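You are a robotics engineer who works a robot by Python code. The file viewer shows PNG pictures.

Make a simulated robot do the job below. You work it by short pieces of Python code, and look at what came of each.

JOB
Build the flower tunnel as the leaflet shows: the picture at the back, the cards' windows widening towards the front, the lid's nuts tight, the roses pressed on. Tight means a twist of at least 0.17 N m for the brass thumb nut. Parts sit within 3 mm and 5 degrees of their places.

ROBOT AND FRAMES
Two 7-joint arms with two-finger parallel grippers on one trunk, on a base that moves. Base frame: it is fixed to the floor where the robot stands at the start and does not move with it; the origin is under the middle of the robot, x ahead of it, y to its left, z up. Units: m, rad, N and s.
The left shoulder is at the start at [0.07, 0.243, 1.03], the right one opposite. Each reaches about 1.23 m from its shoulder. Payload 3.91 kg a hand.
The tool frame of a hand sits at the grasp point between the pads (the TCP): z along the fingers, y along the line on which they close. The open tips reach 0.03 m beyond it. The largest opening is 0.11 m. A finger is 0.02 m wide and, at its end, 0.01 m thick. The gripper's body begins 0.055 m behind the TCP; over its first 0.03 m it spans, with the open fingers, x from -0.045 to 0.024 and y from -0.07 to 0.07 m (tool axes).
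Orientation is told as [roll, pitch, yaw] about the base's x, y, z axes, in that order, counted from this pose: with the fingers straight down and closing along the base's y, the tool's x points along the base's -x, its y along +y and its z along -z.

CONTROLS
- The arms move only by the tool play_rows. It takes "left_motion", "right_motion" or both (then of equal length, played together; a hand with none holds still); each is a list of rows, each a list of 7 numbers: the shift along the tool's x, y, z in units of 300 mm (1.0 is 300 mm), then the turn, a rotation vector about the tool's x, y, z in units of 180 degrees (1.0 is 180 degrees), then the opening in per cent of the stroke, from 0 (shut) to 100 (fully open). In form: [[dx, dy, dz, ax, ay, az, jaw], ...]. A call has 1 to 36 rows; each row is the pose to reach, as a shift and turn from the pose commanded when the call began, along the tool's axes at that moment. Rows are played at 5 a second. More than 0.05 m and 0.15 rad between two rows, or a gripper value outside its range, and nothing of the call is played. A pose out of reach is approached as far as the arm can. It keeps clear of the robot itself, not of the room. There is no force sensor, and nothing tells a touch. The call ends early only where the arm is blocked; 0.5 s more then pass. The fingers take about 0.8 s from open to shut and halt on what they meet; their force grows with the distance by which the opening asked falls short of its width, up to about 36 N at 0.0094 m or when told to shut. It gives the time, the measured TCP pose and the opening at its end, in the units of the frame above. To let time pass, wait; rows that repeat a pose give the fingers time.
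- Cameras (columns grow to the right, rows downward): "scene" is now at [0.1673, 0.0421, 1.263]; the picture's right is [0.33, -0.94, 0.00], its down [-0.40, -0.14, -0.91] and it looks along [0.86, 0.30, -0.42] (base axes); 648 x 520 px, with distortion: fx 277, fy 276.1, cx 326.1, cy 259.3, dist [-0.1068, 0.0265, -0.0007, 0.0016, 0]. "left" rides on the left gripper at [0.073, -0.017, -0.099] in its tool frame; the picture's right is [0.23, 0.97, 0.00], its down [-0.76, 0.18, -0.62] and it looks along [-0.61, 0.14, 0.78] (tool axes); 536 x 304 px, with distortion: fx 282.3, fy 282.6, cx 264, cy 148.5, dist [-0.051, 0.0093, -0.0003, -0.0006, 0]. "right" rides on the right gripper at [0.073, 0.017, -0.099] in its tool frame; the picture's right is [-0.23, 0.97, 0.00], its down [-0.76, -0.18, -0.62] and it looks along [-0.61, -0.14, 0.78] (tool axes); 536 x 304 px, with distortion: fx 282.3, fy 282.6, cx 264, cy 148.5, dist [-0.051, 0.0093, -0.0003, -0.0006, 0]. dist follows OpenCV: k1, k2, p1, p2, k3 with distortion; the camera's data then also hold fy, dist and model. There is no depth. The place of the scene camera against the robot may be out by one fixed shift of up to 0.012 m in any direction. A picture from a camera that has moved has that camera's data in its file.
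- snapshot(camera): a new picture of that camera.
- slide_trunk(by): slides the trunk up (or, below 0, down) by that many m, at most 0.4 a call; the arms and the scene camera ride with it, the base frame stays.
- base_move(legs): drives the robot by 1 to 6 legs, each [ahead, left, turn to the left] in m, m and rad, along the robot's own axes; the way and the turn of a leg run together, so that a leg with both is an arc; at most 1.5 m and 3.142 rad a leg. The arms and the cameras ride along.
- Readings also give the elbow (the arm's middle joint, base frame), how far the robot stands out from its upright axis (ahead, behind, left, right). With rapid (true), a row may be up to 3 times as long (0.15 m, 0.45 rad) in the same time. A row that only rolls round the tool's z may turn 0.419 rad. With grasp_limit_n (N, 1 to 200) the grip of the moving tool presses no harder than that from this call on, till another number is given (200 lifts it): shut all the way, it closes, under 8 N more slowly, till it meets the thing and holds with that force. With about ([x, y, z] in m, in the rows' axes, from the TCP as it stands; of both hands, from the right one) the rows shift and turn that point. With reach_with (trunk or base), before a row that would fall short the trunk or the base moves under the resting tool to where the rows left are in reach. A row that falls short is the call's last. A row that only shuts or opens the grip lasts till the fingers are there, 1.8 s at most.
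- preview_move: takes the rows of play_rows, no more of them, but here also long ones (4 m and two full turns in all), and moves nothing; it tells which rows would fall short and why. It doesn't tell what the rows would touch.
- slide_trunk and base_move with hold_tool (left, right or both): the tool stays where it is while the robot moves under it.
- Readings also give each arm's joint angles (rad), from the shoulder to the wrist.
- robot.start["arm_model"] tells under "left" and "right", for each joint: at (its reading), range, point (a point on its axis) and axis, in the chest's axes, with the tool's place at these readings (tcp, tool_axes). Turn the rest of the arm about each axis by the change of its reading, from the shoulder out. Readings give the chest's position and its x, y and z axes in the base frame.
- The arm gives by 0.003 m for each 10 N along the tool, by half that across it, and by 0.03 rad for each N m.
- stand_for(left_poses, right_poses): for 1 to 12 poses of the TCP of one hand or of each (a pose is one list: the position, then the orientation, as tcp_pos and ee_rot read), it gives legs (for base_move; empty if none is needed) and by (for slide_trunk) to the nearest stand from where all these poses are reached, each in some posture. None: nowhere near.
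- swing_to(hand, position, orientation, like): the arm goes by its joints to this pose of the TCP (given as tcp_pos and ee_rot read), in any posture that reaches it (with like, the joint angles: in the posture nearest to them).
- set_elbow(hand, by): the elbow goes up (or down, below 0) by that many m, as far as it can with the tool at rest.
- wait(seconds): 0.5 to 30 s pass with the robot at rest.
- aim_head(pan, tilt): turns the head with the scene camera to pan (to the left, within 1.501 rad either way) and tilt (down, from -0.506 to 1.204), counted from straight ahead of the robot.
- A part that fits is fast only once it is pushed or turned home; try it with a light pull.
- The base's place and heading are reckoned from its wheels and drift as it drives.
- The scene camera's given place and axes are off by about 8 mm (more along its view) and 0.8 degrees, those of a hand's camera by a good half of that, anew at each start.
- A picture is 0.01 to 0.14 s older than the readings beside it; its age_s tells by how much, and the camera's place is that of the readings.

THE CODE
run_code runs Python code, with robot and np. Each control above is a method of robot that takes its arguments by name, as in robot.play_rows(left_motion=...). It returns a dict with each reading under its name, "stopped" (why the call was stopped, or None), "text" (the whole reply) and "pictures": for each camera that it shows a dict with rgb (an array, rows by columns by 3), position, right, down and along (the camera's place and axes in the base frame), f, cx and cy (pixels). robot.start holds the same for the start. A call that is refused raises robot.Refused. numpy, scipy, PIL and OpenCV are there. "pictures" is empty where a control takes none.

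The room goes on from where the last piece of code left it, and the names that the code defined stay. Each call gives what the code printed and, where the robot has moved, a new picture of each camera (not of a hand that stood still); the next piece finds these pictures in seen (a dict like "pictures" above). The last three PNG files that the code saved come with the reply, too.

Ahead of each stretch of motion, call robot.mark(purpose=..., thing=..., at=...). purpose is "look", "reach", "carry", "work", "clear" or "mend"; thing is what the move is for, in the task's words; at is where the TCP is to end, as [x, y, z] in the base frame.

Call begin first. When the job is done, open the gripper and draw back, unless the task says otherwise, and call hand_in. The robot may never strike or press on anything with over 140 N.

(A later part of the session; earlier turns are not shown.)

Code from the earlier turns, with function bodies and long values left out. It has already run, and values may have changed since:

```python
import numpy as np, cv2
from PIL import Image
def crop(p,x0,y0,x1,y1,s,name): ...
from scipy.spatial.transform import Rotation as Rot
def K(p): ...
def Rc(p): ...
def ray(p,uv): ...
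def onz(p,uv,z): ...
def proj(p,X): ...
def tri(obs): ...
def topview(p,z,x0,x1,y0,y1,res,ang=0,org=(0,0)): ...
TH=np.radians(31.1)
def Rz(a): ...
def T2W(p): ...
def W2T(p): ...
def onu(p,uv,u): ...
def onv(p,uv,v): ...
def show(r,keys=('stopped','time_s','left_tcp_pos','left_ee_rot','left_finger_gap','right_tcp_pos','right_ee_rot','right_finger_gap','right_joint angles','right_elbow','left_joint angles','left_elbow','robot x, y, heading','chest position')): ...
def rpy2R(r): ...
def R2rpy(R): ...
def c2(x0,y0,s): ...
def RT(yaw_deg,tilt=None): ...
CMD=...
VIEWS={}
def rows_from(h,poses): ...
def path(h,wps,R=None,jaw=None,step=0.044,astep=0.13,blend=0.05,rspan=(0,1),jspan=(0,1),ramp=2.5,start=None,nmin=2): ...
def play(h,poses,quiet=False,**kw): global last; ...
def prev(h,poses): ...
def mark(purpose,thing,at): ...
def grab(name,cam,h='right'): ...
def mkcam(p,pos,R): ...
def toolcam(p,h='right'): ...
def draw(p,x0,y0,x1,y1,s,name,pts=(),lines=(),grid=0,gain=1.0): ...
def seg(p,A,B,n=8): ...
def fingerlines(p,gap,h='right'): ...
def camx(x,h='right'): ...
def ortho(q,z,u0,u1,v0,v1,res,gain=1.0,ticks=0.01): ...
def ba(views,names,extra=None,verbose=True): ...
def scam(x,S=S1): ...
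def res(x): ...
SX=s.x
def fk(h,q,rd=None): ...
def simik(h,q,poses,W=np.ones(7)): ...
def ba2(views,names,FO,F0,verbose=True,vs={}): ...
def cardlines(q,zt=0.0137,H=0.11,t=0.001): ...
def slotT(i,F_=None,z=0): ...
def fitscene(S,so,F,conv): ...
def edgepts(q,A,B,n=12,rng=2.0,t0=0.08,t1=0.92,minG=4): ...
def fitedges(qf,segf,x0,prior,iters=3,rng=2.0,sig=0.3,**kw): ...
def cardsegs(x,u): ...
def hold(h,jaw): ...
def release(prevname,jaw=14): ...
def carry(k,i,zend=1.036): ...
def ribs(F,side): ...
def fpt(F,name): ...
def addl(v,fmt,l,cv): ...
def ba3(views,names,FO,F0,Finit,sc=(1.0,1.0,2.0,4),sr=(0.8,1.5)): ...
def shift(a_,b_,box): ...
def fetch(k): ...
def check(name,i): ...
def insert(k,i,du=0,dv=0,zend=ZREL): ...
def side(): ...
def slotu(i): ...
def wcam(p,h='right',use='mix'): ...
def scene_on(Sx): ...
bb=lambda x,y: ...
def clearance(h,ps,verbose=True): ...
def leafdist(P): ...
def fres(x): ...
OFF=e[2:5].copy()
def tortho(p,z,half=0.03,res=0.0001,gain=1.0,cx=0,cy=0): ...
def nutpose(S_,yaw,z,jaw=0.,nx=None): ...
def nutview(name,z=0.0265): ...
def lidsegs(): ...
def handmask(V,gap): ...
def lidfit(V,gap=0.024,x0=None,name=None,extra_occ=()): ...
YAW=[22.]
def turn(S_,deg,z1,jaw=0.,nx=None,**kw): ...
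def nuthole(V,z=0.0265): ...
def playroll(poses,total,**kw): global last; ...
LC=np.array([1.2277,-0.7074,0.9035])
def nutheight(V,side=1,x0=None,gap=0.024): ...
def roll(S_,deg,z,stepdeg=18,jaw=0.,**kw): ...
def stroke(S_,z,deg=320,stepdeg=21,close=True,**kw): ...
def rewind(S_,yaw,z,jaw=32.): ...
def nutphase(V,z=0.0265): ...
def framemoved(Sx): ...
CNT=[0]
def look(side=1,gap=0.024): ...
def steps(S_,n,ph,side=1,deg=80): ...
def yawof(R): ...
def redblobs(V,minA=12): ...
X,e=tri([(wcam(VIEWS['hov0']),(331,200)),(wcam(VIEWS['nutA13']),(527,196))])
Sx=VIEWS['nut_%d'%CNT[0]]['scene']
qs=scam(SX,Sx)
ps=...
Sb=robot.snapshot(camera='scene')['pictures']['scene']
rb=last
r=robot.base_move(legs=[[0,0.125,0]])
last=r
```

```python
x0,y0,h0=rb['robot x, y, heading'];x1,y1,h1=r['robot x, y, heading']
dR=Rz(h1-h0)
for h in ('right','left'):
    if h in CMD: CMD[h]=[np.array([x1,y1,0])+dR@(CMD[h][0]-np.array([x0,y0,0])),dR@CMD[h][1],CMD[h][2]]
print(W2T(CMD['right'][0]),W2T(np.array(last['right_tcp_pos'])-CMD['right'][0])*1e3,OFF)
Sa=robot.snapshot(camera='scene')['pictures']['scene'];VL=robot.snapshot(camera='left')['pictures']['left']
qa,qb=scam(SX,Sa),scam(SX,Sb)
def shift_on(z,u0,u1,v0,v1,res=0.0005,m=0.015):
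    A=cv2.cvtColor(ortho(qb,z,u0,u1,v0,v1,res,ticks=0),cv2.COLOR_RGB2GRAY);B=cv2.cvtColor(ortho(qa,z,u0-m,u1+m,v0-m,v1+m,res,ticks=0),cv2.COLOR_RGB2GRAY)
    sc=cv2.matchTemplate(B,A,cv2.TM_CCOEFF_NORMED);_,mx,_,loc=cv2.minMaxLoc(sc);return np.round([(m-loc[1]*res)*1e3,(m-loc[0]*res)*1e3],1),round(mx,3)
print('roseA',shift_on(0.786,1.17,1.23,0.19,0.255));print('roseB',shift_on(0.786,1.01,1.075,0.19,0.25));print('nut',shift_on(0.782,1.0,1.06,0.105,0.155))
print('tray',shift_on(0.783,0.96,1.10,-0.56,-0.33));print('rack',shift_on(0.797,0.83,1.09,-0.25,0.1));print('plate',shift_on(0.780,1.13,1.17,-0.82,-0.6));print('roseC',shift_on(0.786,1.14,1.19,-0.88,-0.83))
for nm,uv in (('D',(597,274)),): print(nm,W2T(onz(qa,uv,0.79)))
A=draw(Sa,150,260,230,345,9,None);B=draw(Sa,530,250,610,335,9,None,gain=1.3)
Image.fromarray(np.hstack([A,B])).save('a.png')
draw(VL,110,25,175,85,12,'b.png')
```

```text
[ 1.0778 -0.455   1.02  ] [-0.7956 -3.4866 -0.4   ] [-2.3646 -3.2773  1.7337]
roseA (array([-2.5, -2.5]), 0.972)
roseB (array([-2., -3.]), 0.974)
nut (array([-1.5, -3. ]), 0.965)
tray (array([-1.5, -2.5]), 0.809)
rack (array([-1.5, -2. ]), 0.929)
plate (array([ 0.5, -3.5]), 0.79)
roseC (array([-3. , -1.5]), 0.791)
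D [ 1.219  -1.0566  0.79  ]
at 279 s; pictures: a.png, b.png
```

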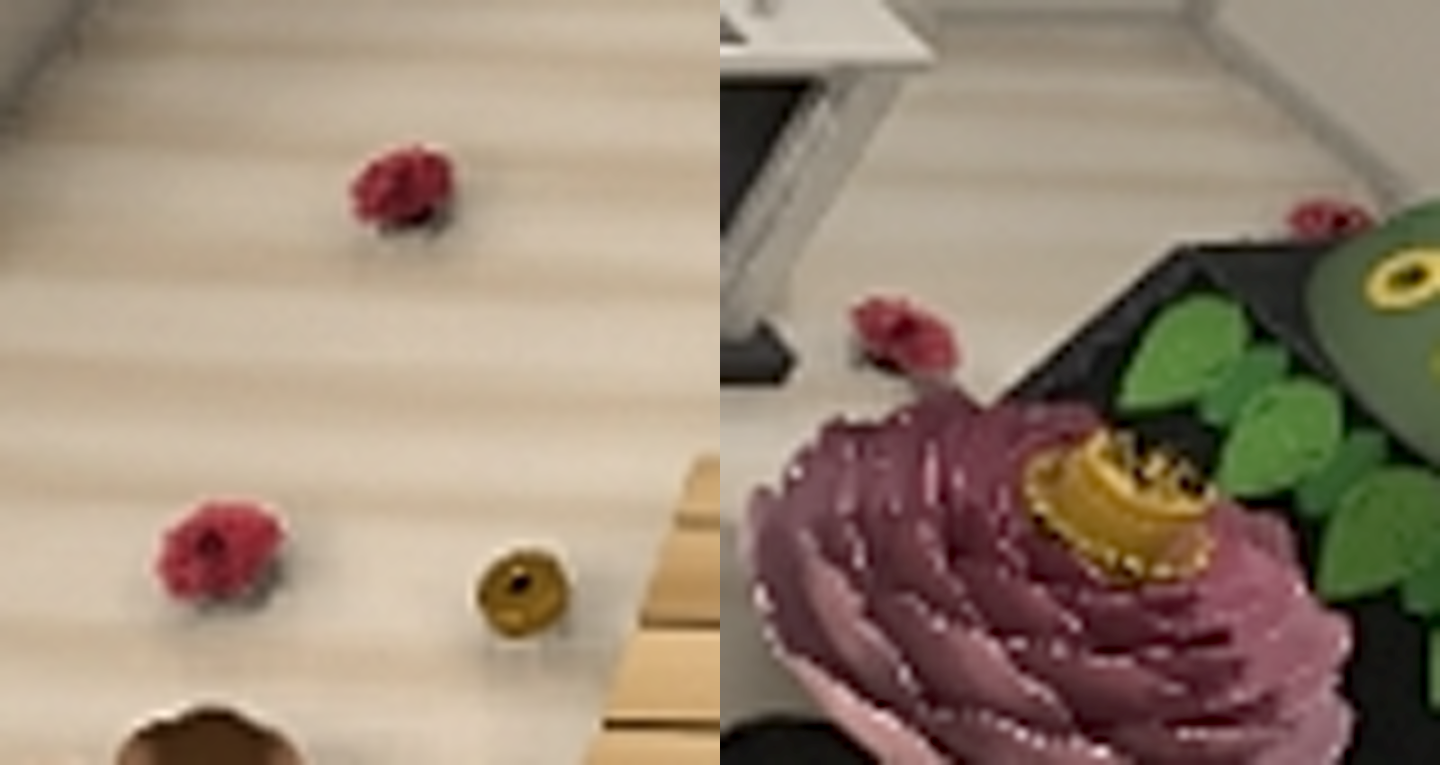

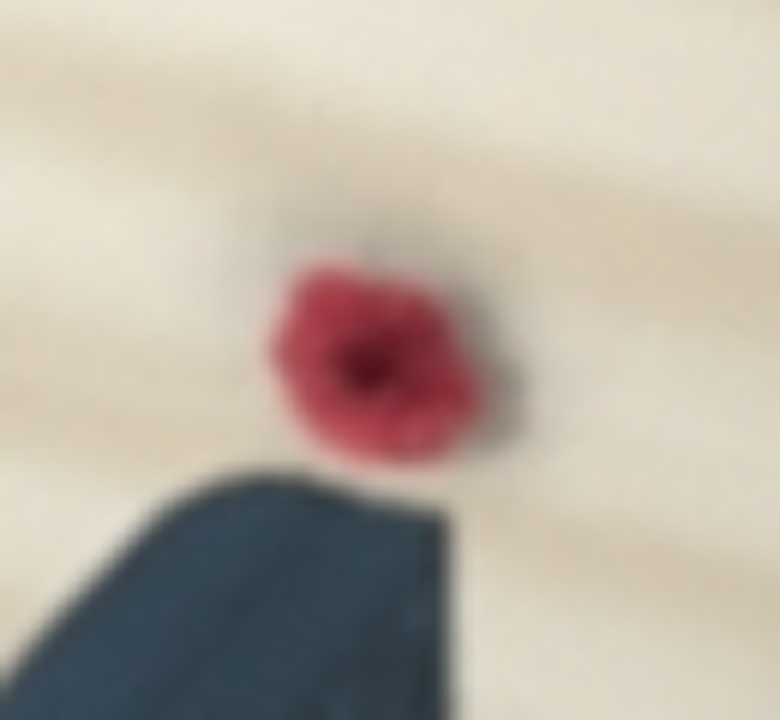

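```python
DR=np.array([-0.0018,-0.0025,0])
ps=path('right',[(1.04,-0.10,0.96),(1.029,0.125,0.915),(1.029,0.125,0.862)],R=RT(-90),jaw=36,blend=[0.1,0.045],rspan=(0,0.9))
m=clearance('right',ps)
mark('reach','second thumb nut',(1.029,0.125,0.8135))
r=play('right',ps)
YAW[0]=-90
V=grab('nutB1','right');q=wcam(V)
Image.fromarray(ortho(q,0.786,1.0,1.06,0.095,0.155,0.0001)).save('a.png')
```

```text
min clear: forearm-leaflet, hand-leaflet, elbow-wall, hand-backwall, lowest forearm [0.148 0.103 0.159 0.185 1.005] q end [ 1.5  -0.02 -1.65  1.61 -1.65  1.5   0.07] q2min -0.02 q7 0.07 1.39
t=283.1 n=19 stop=None cmd=[1.029 0.125 0.862] err(mm)=[-1.9 -0.3  1.9] rot(mrad)=[-6. -0.  3.] gap=0.0395 elbow=[ 1.03 -0.38  1.1 ] q=[1.51, -0.002, -1.642, 1.656, -1.646, 1.504, 0.098] chestz=1.1312
at 283 s; pictures: scene, right, left, a.png
```

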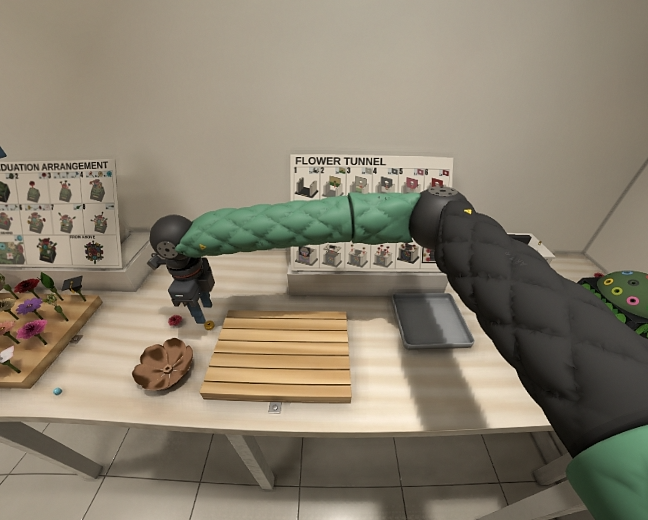

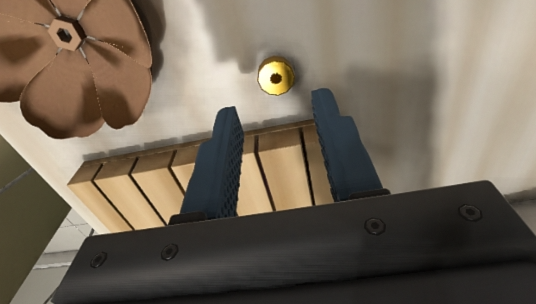

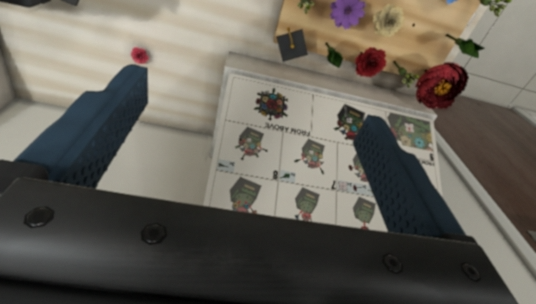

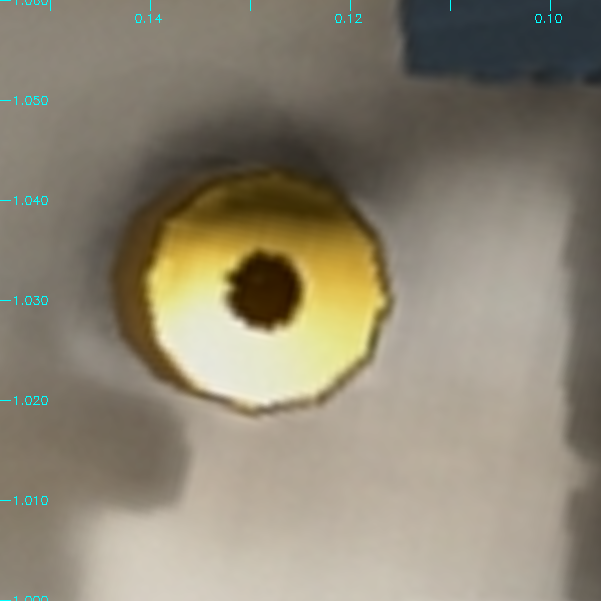

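```python
V=VIEWS['nutB1'];q=wcam(V)
uv=proj(q,T2W([1.031,0.1283,0.786]))[0]
o,d=ray(toolcam(V),uv);Xt=o+d*(0.075-o[2])/d[2];print('tool',Xt*1e3)
# same for the first nut, for comparison
V1=VIEWS['nutA1'];o,d=ray(toolcam(V1),(278.7,84.5));print('first nut tool',(o+d*(0.075-o[2])/d[2])*1e3)
tgt=W2T(V['cmd'][0]+V['Rt']@np.array([Xt[0],Xt[1],0.0485]));print(tgt)
tgt2=W2T(V['cmd'][0]+V['cmd'][1]@np.array([Xt[0],Xt[1],0.0485]));print(tgt2)
t=(tgt+tgt2)/2
ps=path('right',[(t[0],t[1],0.84),(t[0],t[1],0.8135)],step=0.018,blend=0.01)
r=play('right',ps)
V=grab('nutB2','right');print(nuthole(V)[0]*1e3)
B=tortho(V,0.0265,half=0.024,res=0.00008,gain=1.0);n=B.shape[0]//2;cv2.circle(B,(n,n),int(0.0122/0.00008),(0,255,255),1);Image.fromarray(B).save('a.png')
```

```text
tool [ 2.6832  1.8282 75.    ]
first nut tool [-1.9507  2.9399 75.    ]
[1.0308 0.1274 0.8135]
[1.0308 0.1277 0.8135]
t=284.8 n=6 stop=None cmd=[1.0308 0.1275 0.8135] err(mm)=[-0.2 -1.9  1.4] rot(mrad)=[-6. -0.  3.] gap=0.0395 elbow=[ 1.03 -0.38  1.07] q=[1.464, -0.012, -1.686, 1.628, -1.693, 1.463, 0.087] chestz=1.1312
[ 0.3 -0.7 26.5]
at 285 s; pictures: scene, right, a.png
```

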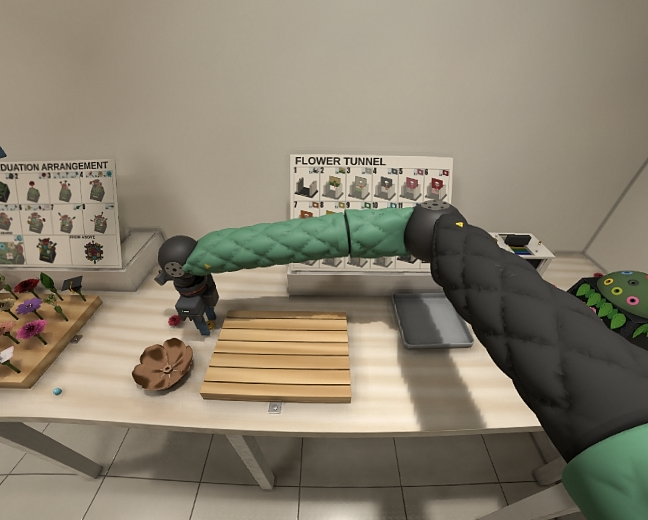

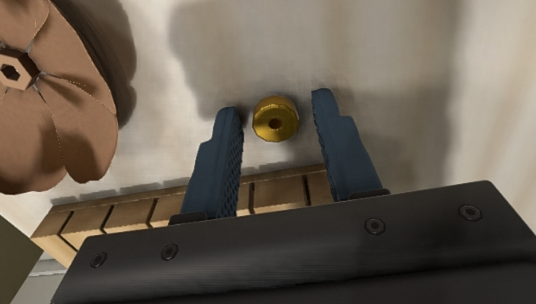

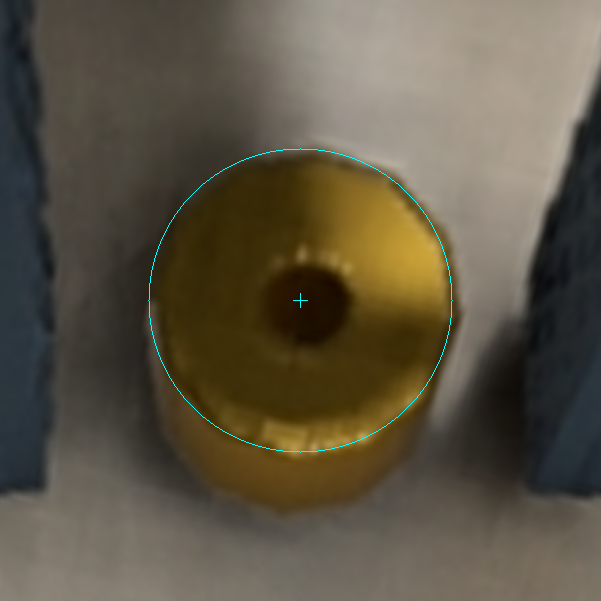

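```python
r=play('right',hold('right',0),grasp_limit_n=12)
V=grab('nutB3','right');print(nuthole(V)[0]*1e3, nuthole(VIEWS['nutA3'])[0]*1e3)
ims=[]
for V_ in (VIEWS['nutA3'],V):
    B=tortho(V_,0.0265,half=0.024,res=0.00008,gain=1.2);n=B.shape[0]//2;cv2.circle(B,(n,n),int(0.0122/0.00008),(0,255,255),1);ims.append(B)
Image.fromarray(np.hstack(ims)).save('a.png')
SRc=np.array([1.2290,-0.7822])+DR[:2]
p1=path('right',[(1.0308,0.1275,0.92),(1.05,-0.20,1.0),(1.12,-0.55,1.025),(SRc[0],SRc[1],1.025),(SRc[0],SRc[1],0.9858)],R=RT(14),blend=[0.06,0.1,0.08,0.035],rspan=(0.08,0.9))
print(len(p1));m=clearance('right',p1)
```

```text
t=286.5 n=1 stop=None cmd=[1.0308 0.1275 0.8135] err(mm)=[-0.6 -2.2  1.7] rot(mrad)=[-2.  1.  1.] gap=0.0228 elbow=[ 1.03 -0.38  1.07] q=[1.464, -0.01, -1.686, 1.632, -1.695, 1.461, 0.089] chestz=1.1312
[-0.2  0.  26.5] [ 2.1  0.3 26.5]
27
min clear: forearm-leaflet, hand-leaflet, elbow-wall, hand-backwall, lowest forearm [0.138 0.092 0.123 0.079 0.972] q end [ 1.58  1.17 -1.5   1.47 -1.57  1.65 -3.08] q2min -0.02 q7 -3.08 0.08
at 287 s; pictures: scene, right, a.png
```

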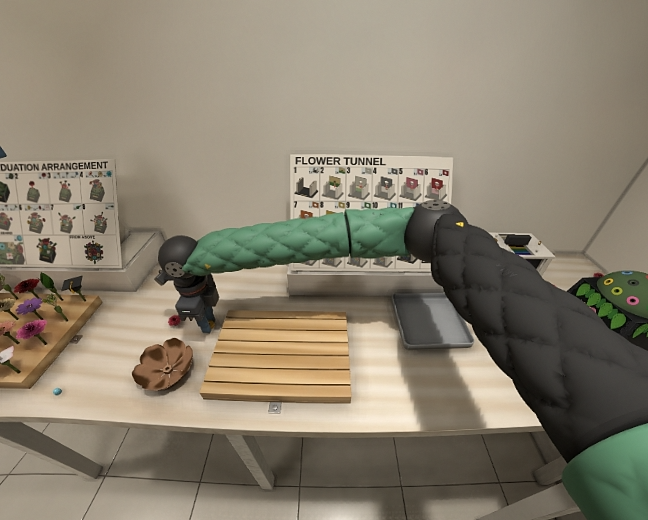

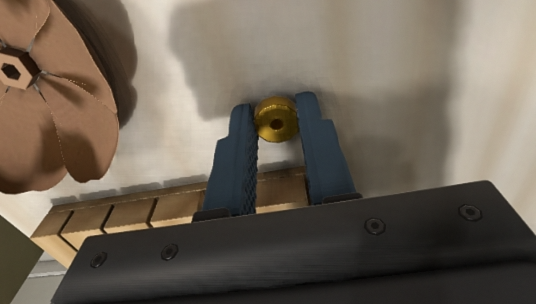

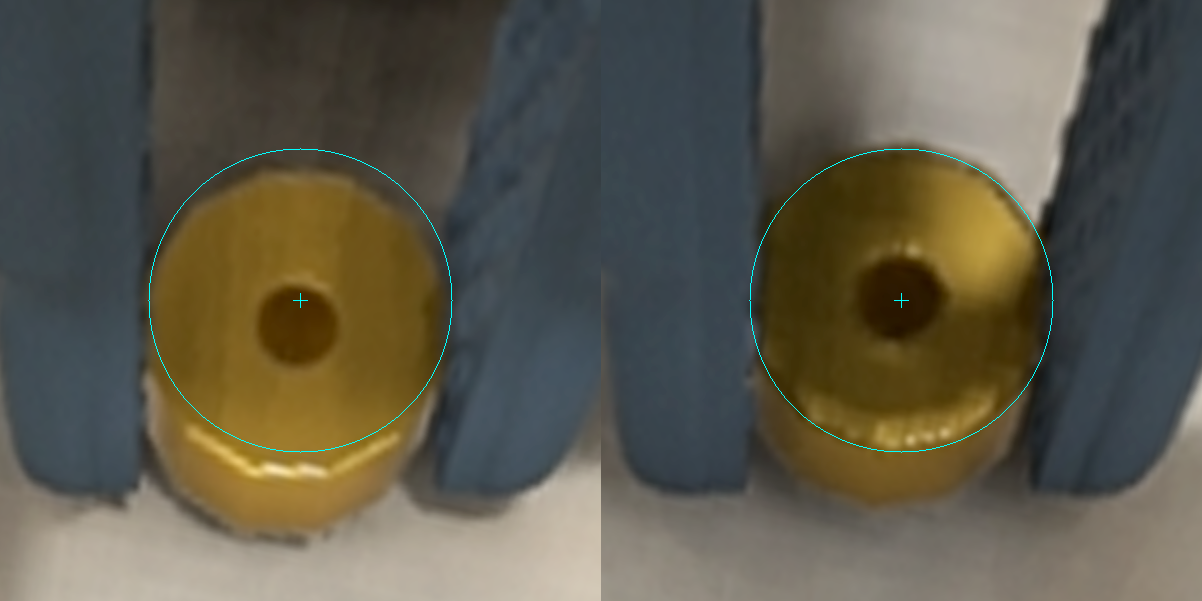

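```python
p1=path('right',[(1.0308,0.1275,0.92),(1.05,-0.20,1.0),(1.12,-0.55,1.025),(SRc[0],SRc[1],1.025),(SRc[0],SRc[1],0.9858)],R=RT(-2),blend=[0.06,0.1,0.08,0.035],rspan=(0.08,0.9))
m=clearance('right',p1)
mark('carry','second thumb nut',(SRc[0],SRc[1],0.9485))
r=play('right',p1);YAW[0]=-2
V=grab('nutB4','right');print(nuthole(V)[0]*1e3)
o=lidfit(V,x0=[-1.8,-2.5,0,0,0,-8],name='a.png');print(o)
o0=lidfit(VIEWS['nutA4']);print(o0)
```

```text
min clear: forearm-leaflet, hand-leaflet, elbow-wall, hand-backwall, lowest forearm [0.138 0.081 0.123 0.091 0.972] q end [ 1.58  1.17 -1.5   1.47 -1.57  1.65 -2.8 ] q2min -0.02 q7 -2.8 0.08
t=293.1 n=27 stop=None cmd=[ 1.2272 -0.7847  0.9858] err(mm)=[ 0.3 -0.5  0.7] rot(mrad)=[-3.1 -2.9  3.1] gap=0.0228 elbow=[ 0.73 -0.91  1.14] q=[1.569, 1.18, -1.478, 1.494, -1.585, 1.655, -2.789] chestz=1.1344
[-0.4  0.3 26.5]
{'x': array([ 0.9208, -0.0903,  0.6837,  2.615 , -0.4356, -1.1886]), 'sd': array([0.2203, 0.0676, 0.2032, 2.0868, 2.0692, 1.7873]), 'n': 72, 'tcp_over_lid': array([ -0.068 , -75.8357,  81.0995])}
{'x': array([ 0.3112, -0.2687, -0.0338, -1.9695, -0.388 , -4.7165]), 'sd': array([0.2058, 0.0604, 0.1906, 2.0949, 1.9355, 1.6413]), 'n': 77, 'tcp_over_lid': array([-0.2683, 75.303 , 82.367 ])}
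at 293 s; pictures: scene, right, a.png
```

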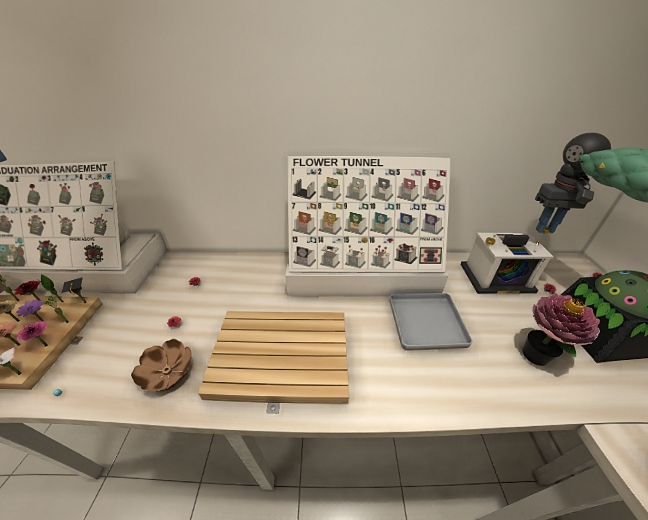

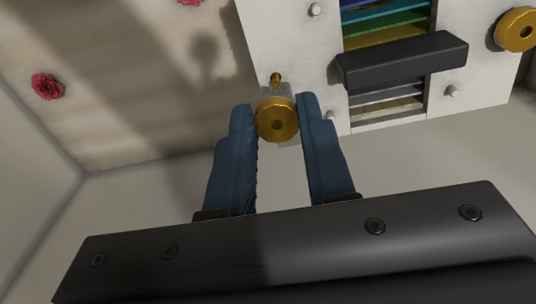

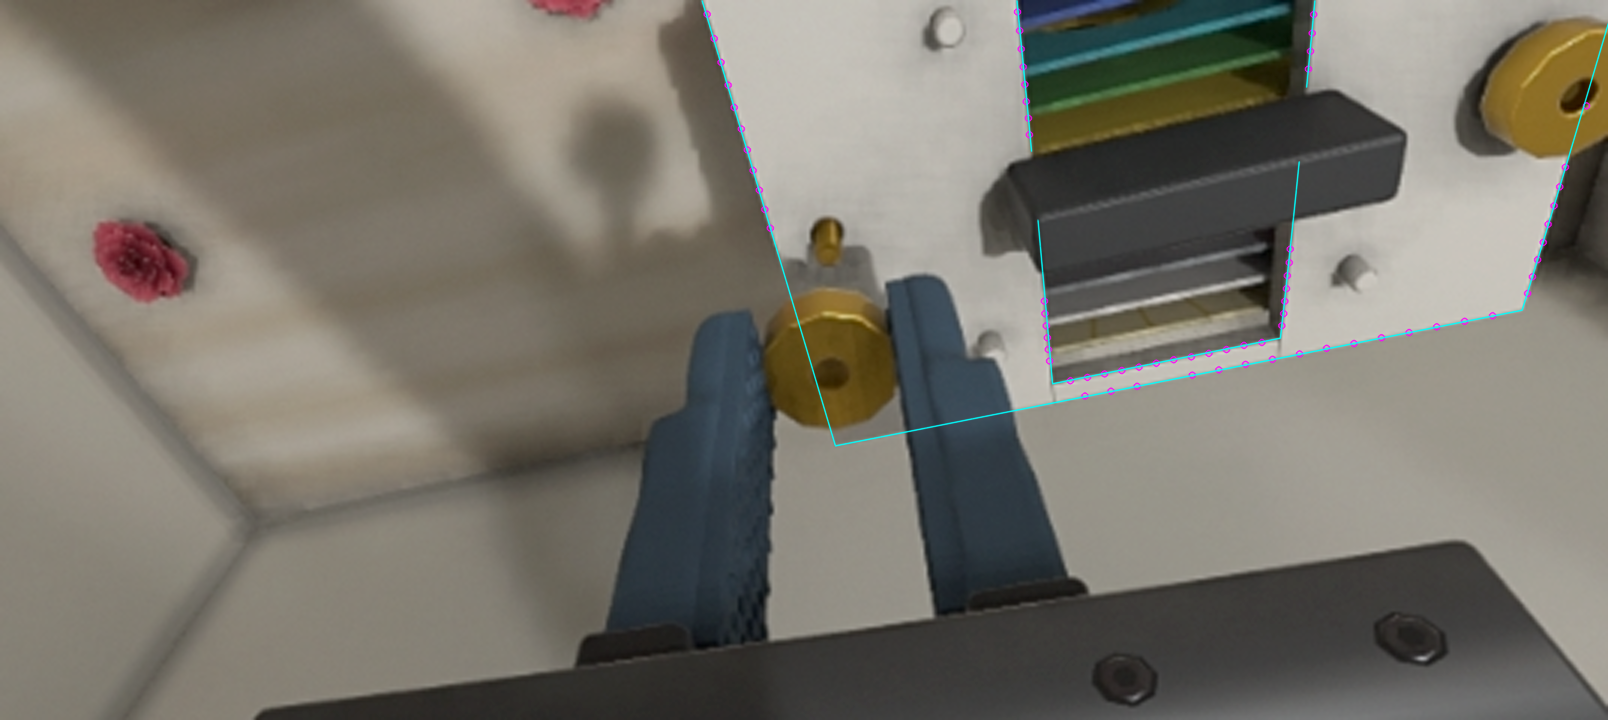

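```python
V=VIEWS['nutB4'];x=o['x']
def lidcam(V,x):
    q=wcam(V);Rl=Rz(TH)@Rot.from_rotvec(x[3:]*1e-3).as_matrix();c=T2W(LC+x[:3]*1e-3)
    # camera expressed in a frame in which the lid sits exactly at LC
    M=Rz(TH)@Rl.T
    return mkcam(V,T2W(LC)+M@(q['position']-c),M@Rc(q))
ql=lidcam(V,x);ql0=lidcam(VIEWS['nutA4'],o0['x'])
ims=[]
for q_,vc in ((ql,-0.7074-0.0746),(ql0,-0.7074-0.0746),(ql0,-0.7074+0.0746)):
    row=[]
    for z in (0.9035,0.913):
        B=ortho(q_,z,1.2277-0.012,1.2277+0.012,vc-0.012,vc+0.012,0.00006,ticks=0,gain=1.2);n=B.shape[0]//2
        cv2.drawMarker(B,(n,n),(0,255,255),cv2.MARKER_CROSS,14,1);cv2.circle(B,(n,n),int(0.0025/0.00006),(0,255,255),1);row.append(B)
    ims.append(np.vstack(row))
Image.fromarray(np.hstack(ims)).save('a.png')
```

```text
at 293 s; pictures: a.png
```

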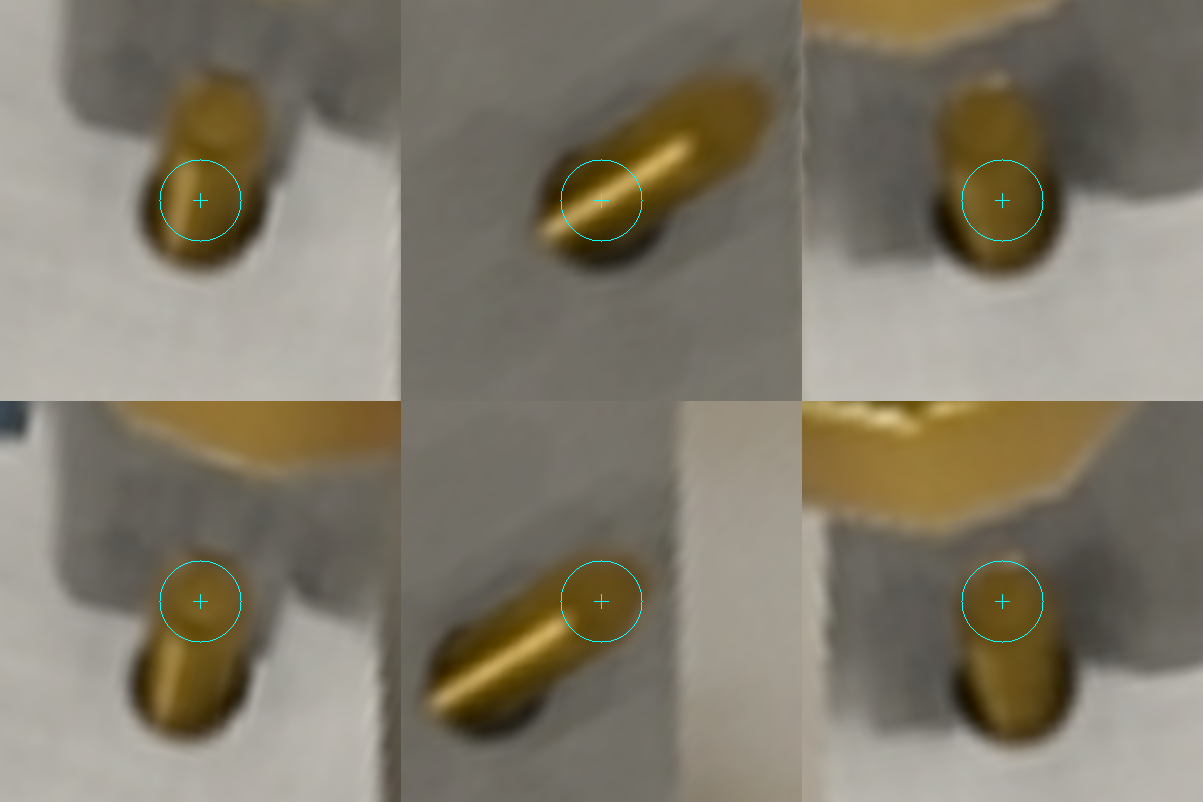

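```python
SRc=np.array([1.2279,-0.7836])
t=SRc-np.array([0.0004,0.0003])
ps=path('right',[(t[0],t[1],0.968),(t[0],t[1],0.9495)],step=0.007,blend=0.005)
r=play('right',ps)
V=grab('nutB5','right');h_,o=nutheight(V,-1,gap=0.023)
print('first nut at the same stage:');nutheight(VIEWS['nutA5'],1);nutheight(VIEWS['nutA6'],1);nutheight(VIEWS['nutA11'],1)
ims=[]
for V_ in (VIEWS['nutA5'],V):
    B=tortho(V_,0.0265,half=0.024,res=0.00008,gain=1.2);n=B.shape[0]//2;cv2.circle(B,(n,n),int(0.0122/0.00008),(0,255,255),1);ims.append(B)
Image.fromarray(np.hstack(ims)).save('a.png')
```

```text
t=295.0 n=8 stop=None cmd=[ 1.2275 -0.7839  0.9495] err(mm)=[-1.7 -0.7  1.8] rot(mrad)=[-3.  -0.9  3.1] gap=0.0228 elbow=[ 0.73 -0.91  1.13] q=[1.525, 1.182, -1.485, 1.501, -1.597, 1.607, -2.786] chestz=1.1344
hole in tool [-0.2  0.3] nut top over lid 17.1 side miss 0.2 tcp over lid [ -0.4 -74.9  44.8] lid [ 0.5 -0.3  1.3  1.9 -4.2  0.2] n 64
first nut at the same stage:
hole in tool [2.3 0.3] nut top over lid 16.5 side miss 0.2 tcp over lid [ 1.6 75.  45.8] lid [ 0.7 -0.1 -0.  -0.4 -1.  -5.3] n 73
hole in tool [2.1 0.2] nut top over lid 16.3 side miss 0.1 tcp over lid [ 1.5 75.  45.2] lid [ 0.7 -0.5 -2.2 -0.6 -1.6 -5.3] n 73
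hole in tool [-0.8  0. ] nut top over lid 15.8 side miss 0.1 tcp over lid [ 0.2 74.4 42.7] lid [ 1.   0.4  0.4  1.8 -3.9 -5.5] n 77
at 295 s; pictures: scene, right, a.png
```

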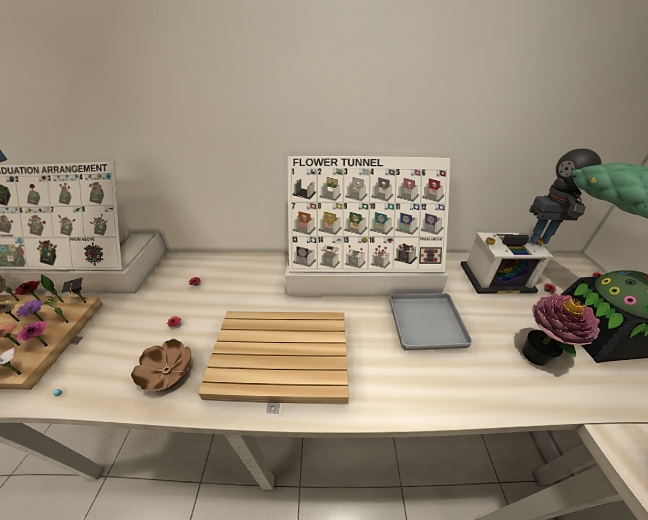

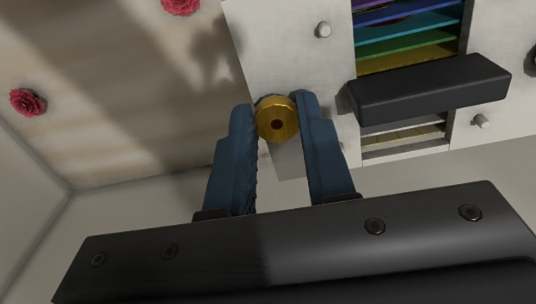

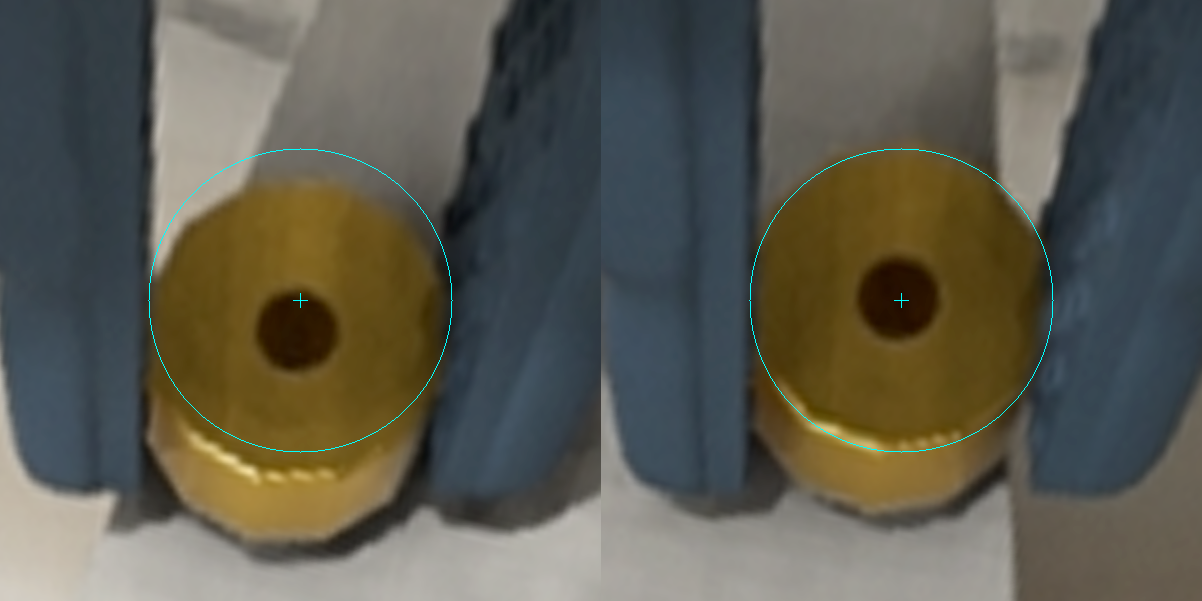

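```python
SREF=robot.snapshot(camera='scene')['pictures']['scene']
def framemoved(Sx):
    g=lambda p:cv2.resize(cv2.cvtColor(p['rgb'],cv2.COLOR_RGB2GRAY),None,fx=4,fy=4,interpolation=cv2.INTER_CUBIC)
    a_,b_=g(SREF),g(Sx);o=[]
    for x0,y0,x1,y1 in ((472,276,538,297),(520,335,565,368)):
        sc=cv2.matchTemplate(b_[4*(y0-6):4*(y1+6),4*(x0-6):4*(x1+6)],a_[4*y0:4*y1,4*x0:4*x1],cv2.TM_CCOEFF_NORMED);_,mx,_,loc=cv2.minMaxLoc(sc);o.append((np.array(loc)/4-6,mx))
    return o[0][0]-o[1][0],round(o[0][1],3)
def nutview(name,z=0.0265):
    V=grab(name,'right');Sx=robot.snapshot(camera='scene')['pictures']['scene'];V['scene']=Sx
    B=tortho(V,z,half=0.024,res=0.00008,gain=1.3);n=B.shape[0]//2;cv2.circle(B,(n,n),int(0.0122/0.00008),(0,255,255),1)
    C=draw(Sx,460,200,580,300,6,None);C=np.pad(C,((0,B.shape[0]-C.shape[0]),(0,0),(0,0)))
    Image.fromarray(np.hstack([B,C])).save('a.png');return V
OFF0=OFF.copy();OFF=np.array([-0.9,-1.2,1.3])
SRc=np.array([1.2283,-0.7836])
mark('work','second thumb nut',(SRc[0],SRc[1],0.9445))
y0=YAW[0];n=8;ys=list(y0-160*(np.arange(n)+1)/n)
ps=[nutpose(SRc,y0,0.9475,0.,0)]+[nutpose(SRc,y,0.9475-0.0004*(i+1)/n,0.,0) for i,y in enumerate(ys)]
YAW[0]=y0-160
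r=playroll(ps,[0]+[np.radians(y0-y) for y in ys])
o=look(-1,gap=0.023)
```

```text
t=297.2 n=9 stop=None cmd=[ 1.2283 -0.7836  0.9471] yaw=-162 err=[ 0.4 -0.1  1.4] rot=[ 1.6 -4.7  8.6] gap=0.0228 q7=-0.002
hole in tool [-0.3  0.2] nut top over lid 16.0 side miss 0.2 tcp over lid [  1.8 -74.4  44.2] lid [-1.  -1.9  0.1 -0.8  2.1 -4.6] n 77
   phase [7.4 1.9] frame shift px (array([-0.25,  0.25]), 0.99)
at 297 s; pictures: scene, right, a.png
```

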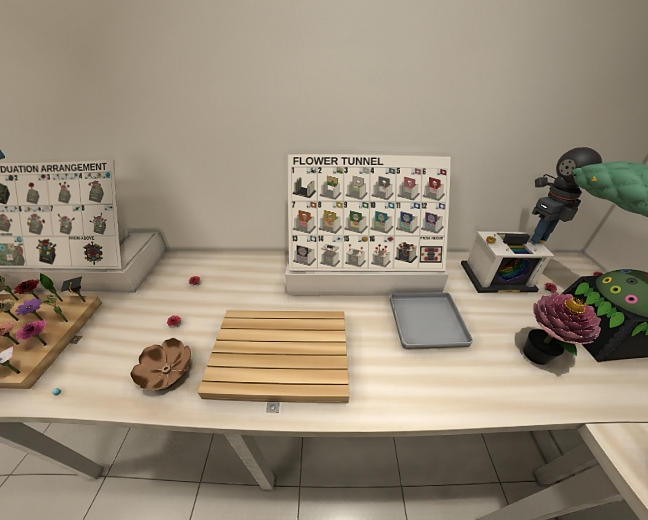

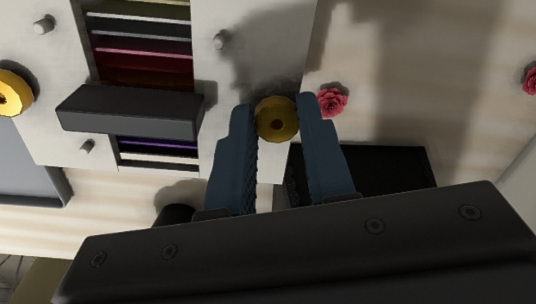

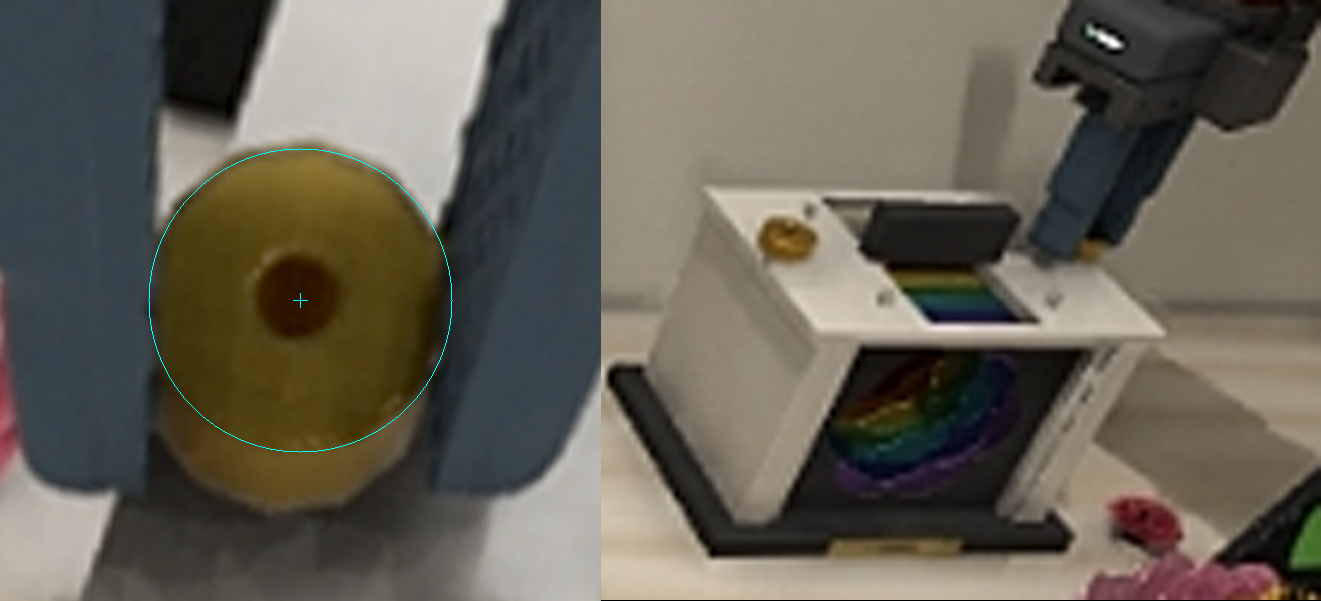

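```python
print(nutphase(VIEWS['nutB5']))
r=stroke(SRc,0.9469,deg=162,close=False)
o=look(-1,gap=0.023)
```

```text
(np.float64(5.56646965234967), np.float64(1.4664631379125708))
t=299.3 n=8 stop=None cmd=[ 1.2283 -0.7836  0.9469] yaw=-324 err=[-0.2 -0.1  1.5] rot=[-2.   1.  -4.1] gap=0.0228 q7=2.834
hole in tool [-0.3  0.2] nut top over lid 18.0 side miss 0.7 tcp over lid [  0.8 -75.3  43. ] lid [ -0.3  -1.    1.1   5.  -15.   -8.3] n 74
   phase [3.9 1.2] frame shift px (array([0. , 0.5]), 0.985)
at 299 s; pictures: scene, right, a.png
```

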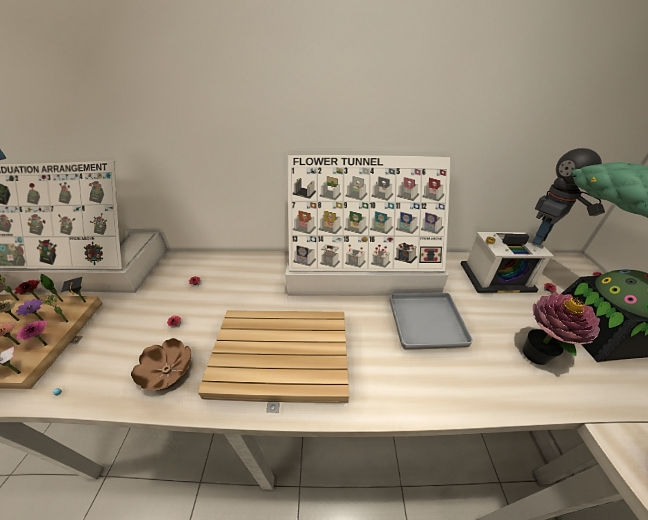

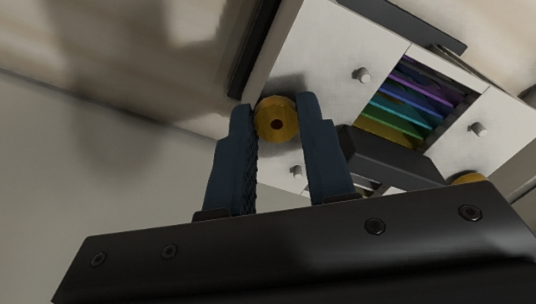

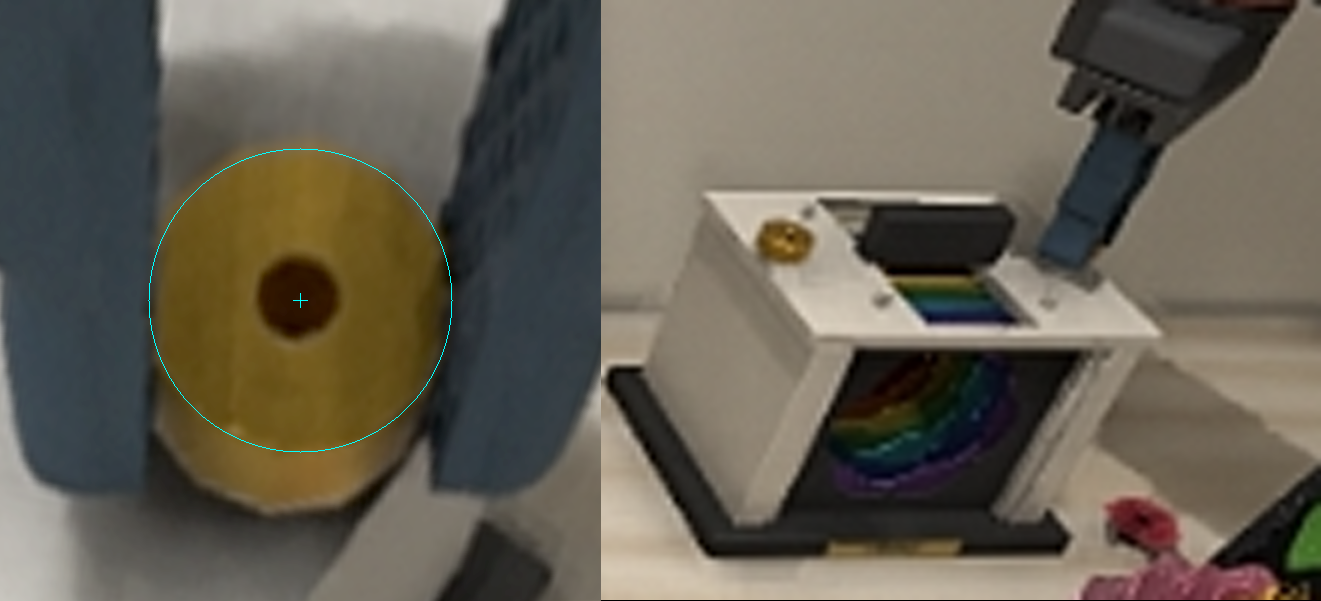

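```python
r=rewind(SRc,-2,0.9472)
o=look(-1,gap=0.035)
```

```text
t=303.2 n=16 stop=None cmd=[ 1.2283 -0.7836  0.9472] yaw=-2 err=[ 0.  -0.5  0.7] rot=[-1.9  2.1  0.1] gap=0.0349 q7=-2.789
hole in tool [ 0.7 -0.4] nut top over lid 16.2 side miss 0.2 tcp over lid [  1.  -74.4  42.7] lid [-0.4 -2.   1.4  2.4 -5.9 -3.9] n 60
   phase [27.8  1.9] frame shift px (array([-0.5 ,  0.25]), 0.993)
at 303 s; pictures: scene, right, a.png
```

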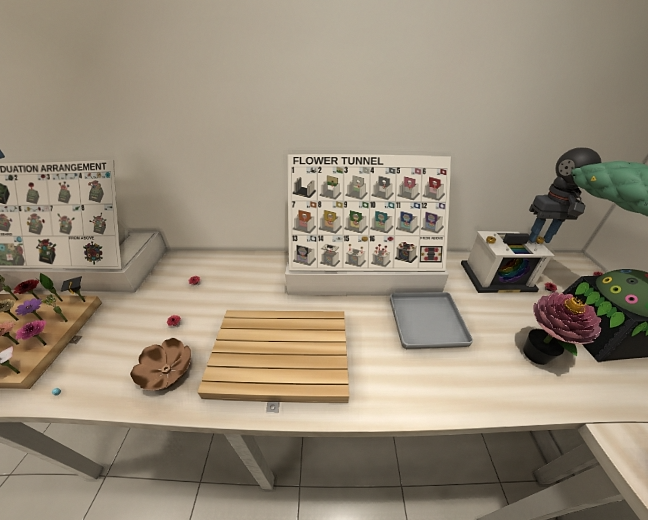

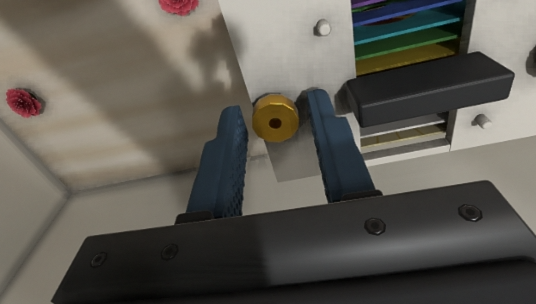

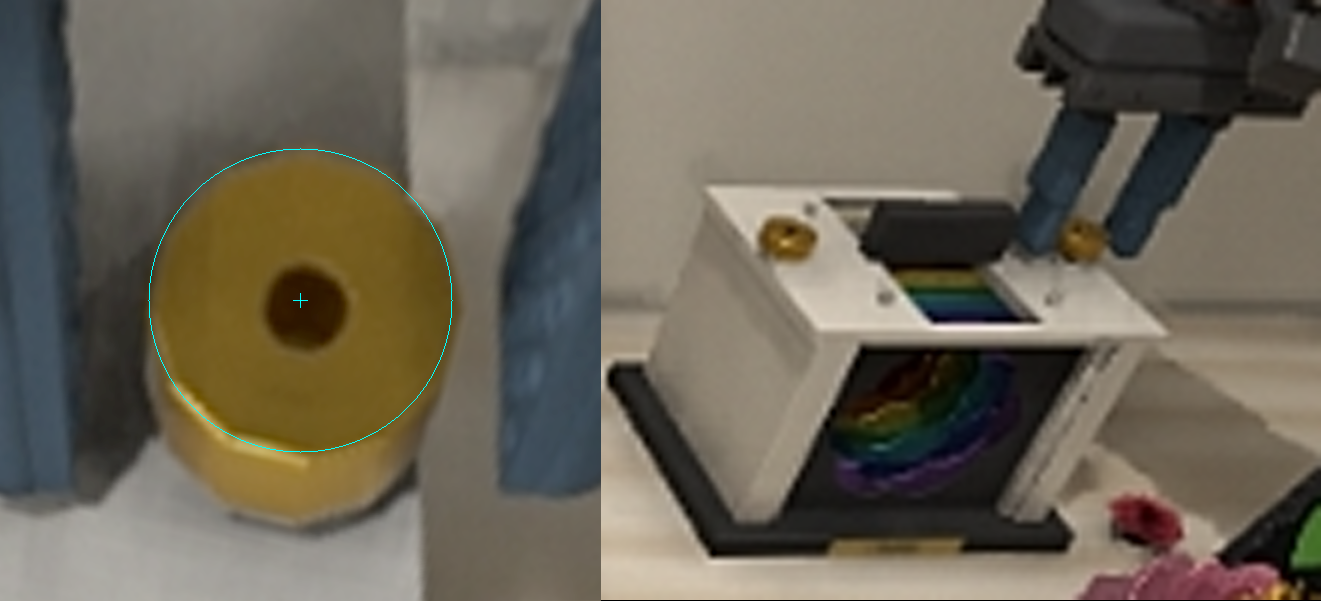

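```python
SRc=np.array([1.2280,-0.7839])
for z in (0.9464,0.9455):
    r=stroke(SRc,z,deg=322,grasp_limit_n=12)
    V=grab('nutB_s%d'%int(z*1e4),'right');print('  ph',np.round(nutphase(V),1),framemoved(robot.snapshot(camera='scene')['pictures']['scene']))
    if r['right_finger_gap']>0.0236 or r['stopped']: break
    r=rewind(SRc,-2,z)
    o=look(-1,gap=0.035)
    if np.abs(o['fm'][0]).max()>1.1: break
```

```text
t=308.2 n=18 stop=None cmd=[ 1.228  -0.7839  0.9464] yaw=-324 err=[ 1.   0.5 -0.5] rot=[ 0.7  4.2 -5.1] gap=0.023 q7=2.838
  ph [22.3  1. ] (array([-0.25,  0.  ]), 0.987)
t=312.4 n=15 stop=None cmd=[ 1.228  -0.7839  0.9464] yaw=-2 err=[ 0.9  1.1 -0.2] rot=[0.  1.  0.1] gap=0.0349 q7=-2.786
hole in tool [ 0.  -0.5] nut top over lid 15.1 side miss 0.2 tcp over lid [  0.7 -74.4  41.5] lid [ 0.  -1.6  1.3  3.6 -2.6  0.3] n 61
   phase [16.5  1.4] frame shift px (array([0.25, 0.  ]), 0.988)
t=317.6 n=18 stop=None cmd=[ 1.228  -0.7839  0.9455] yaw=-324 err=[ 0.6 -0.4 -1.6] rot=[1.8 2.6 0.9] gap=0.0225 q7=2.831
  ph [3.9 1.2] (array([ 0.  , -0.25]), 0.989)
t=321.3 n=15 stop=None cmd=[ 1.228  -0.7839  0.9455] yaw=-2 err=[-0.1 -0.2  0.3] rot=[ 2.  -0.1  4.1] gap=0.035 q7=-2.793
hole in tool [0.  0.4] nut top over lid 14.5 side miss 0.2 tcp over lid [  0.7 -75.3  40.6] lid [-0.4 -1.3  1.5  4.3 -1.4 -1.3] n 60
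   phase [30.   1.7] frame shift px (array([0.  , 0.25]), 0.994)
at 321 s; pictures: scene, a.png
```

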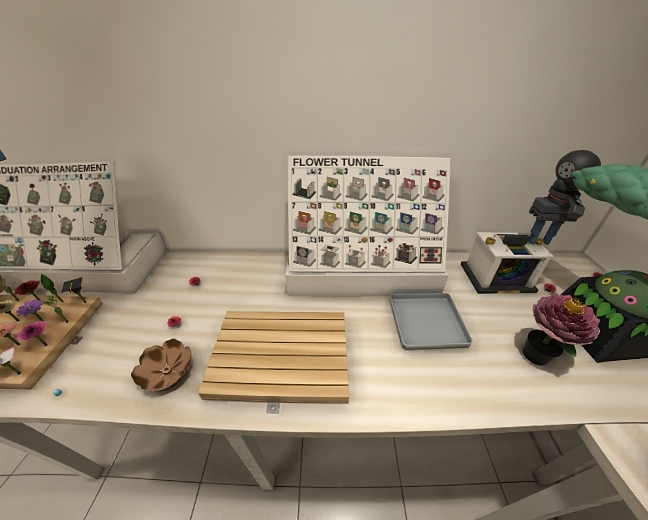

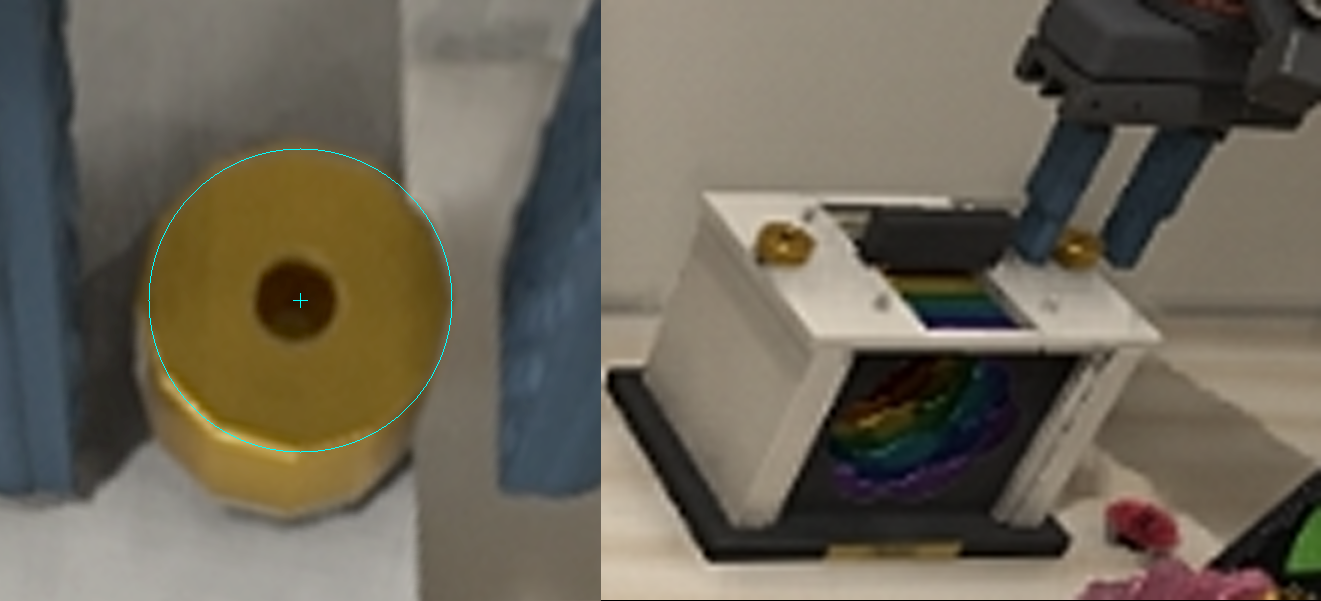

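```python
z=0.9446
r=stroke(SRc,z,deg=322,grasp_limit_n=12)
V=grab('nutB_s%d'%int(z*1e4),'right');print('  ph',np.round(nutphase(V),1),framemoved(robot.snapshot(camera='scene')['pictures']['scene']))
r=rewind(SRc,-2,z)
o=look(-1,gap=0.035)
```

```text
t=326.8 n=18 stop=None cmd=[ 1.228  -0.7839  0.9446] yaw=-324 err=[ 0.1  1.6 -0.9] rot=[-1.  -2.  -4.1] gap=0.0225 q7=2.836
  ph [24.9  2.1] (array([-0.25,  0.25]), 0.986)
t=330.5 n=15 stop=None cmd=[ 1.228  -0.7839  0.9446] yaw=-2 err=[1.7 0.6 1.3] rot=[ 2.  -1.1  5.1] gap=0.0348 q7=-2.791
hole in tool [ 1.1 -0.2] nut top over lid 13.6 side miss 0.2 tcp over lid [  0.9 -74.5  41.5] lid [ 0.2 -1.7  0.2  1.5 -5.3  2.2] n 61
   phase [14.5  1.5] frame shift px (array([-0.25,  0.25]), 0.986)
at 331 s; pictures: scene, a.png
```

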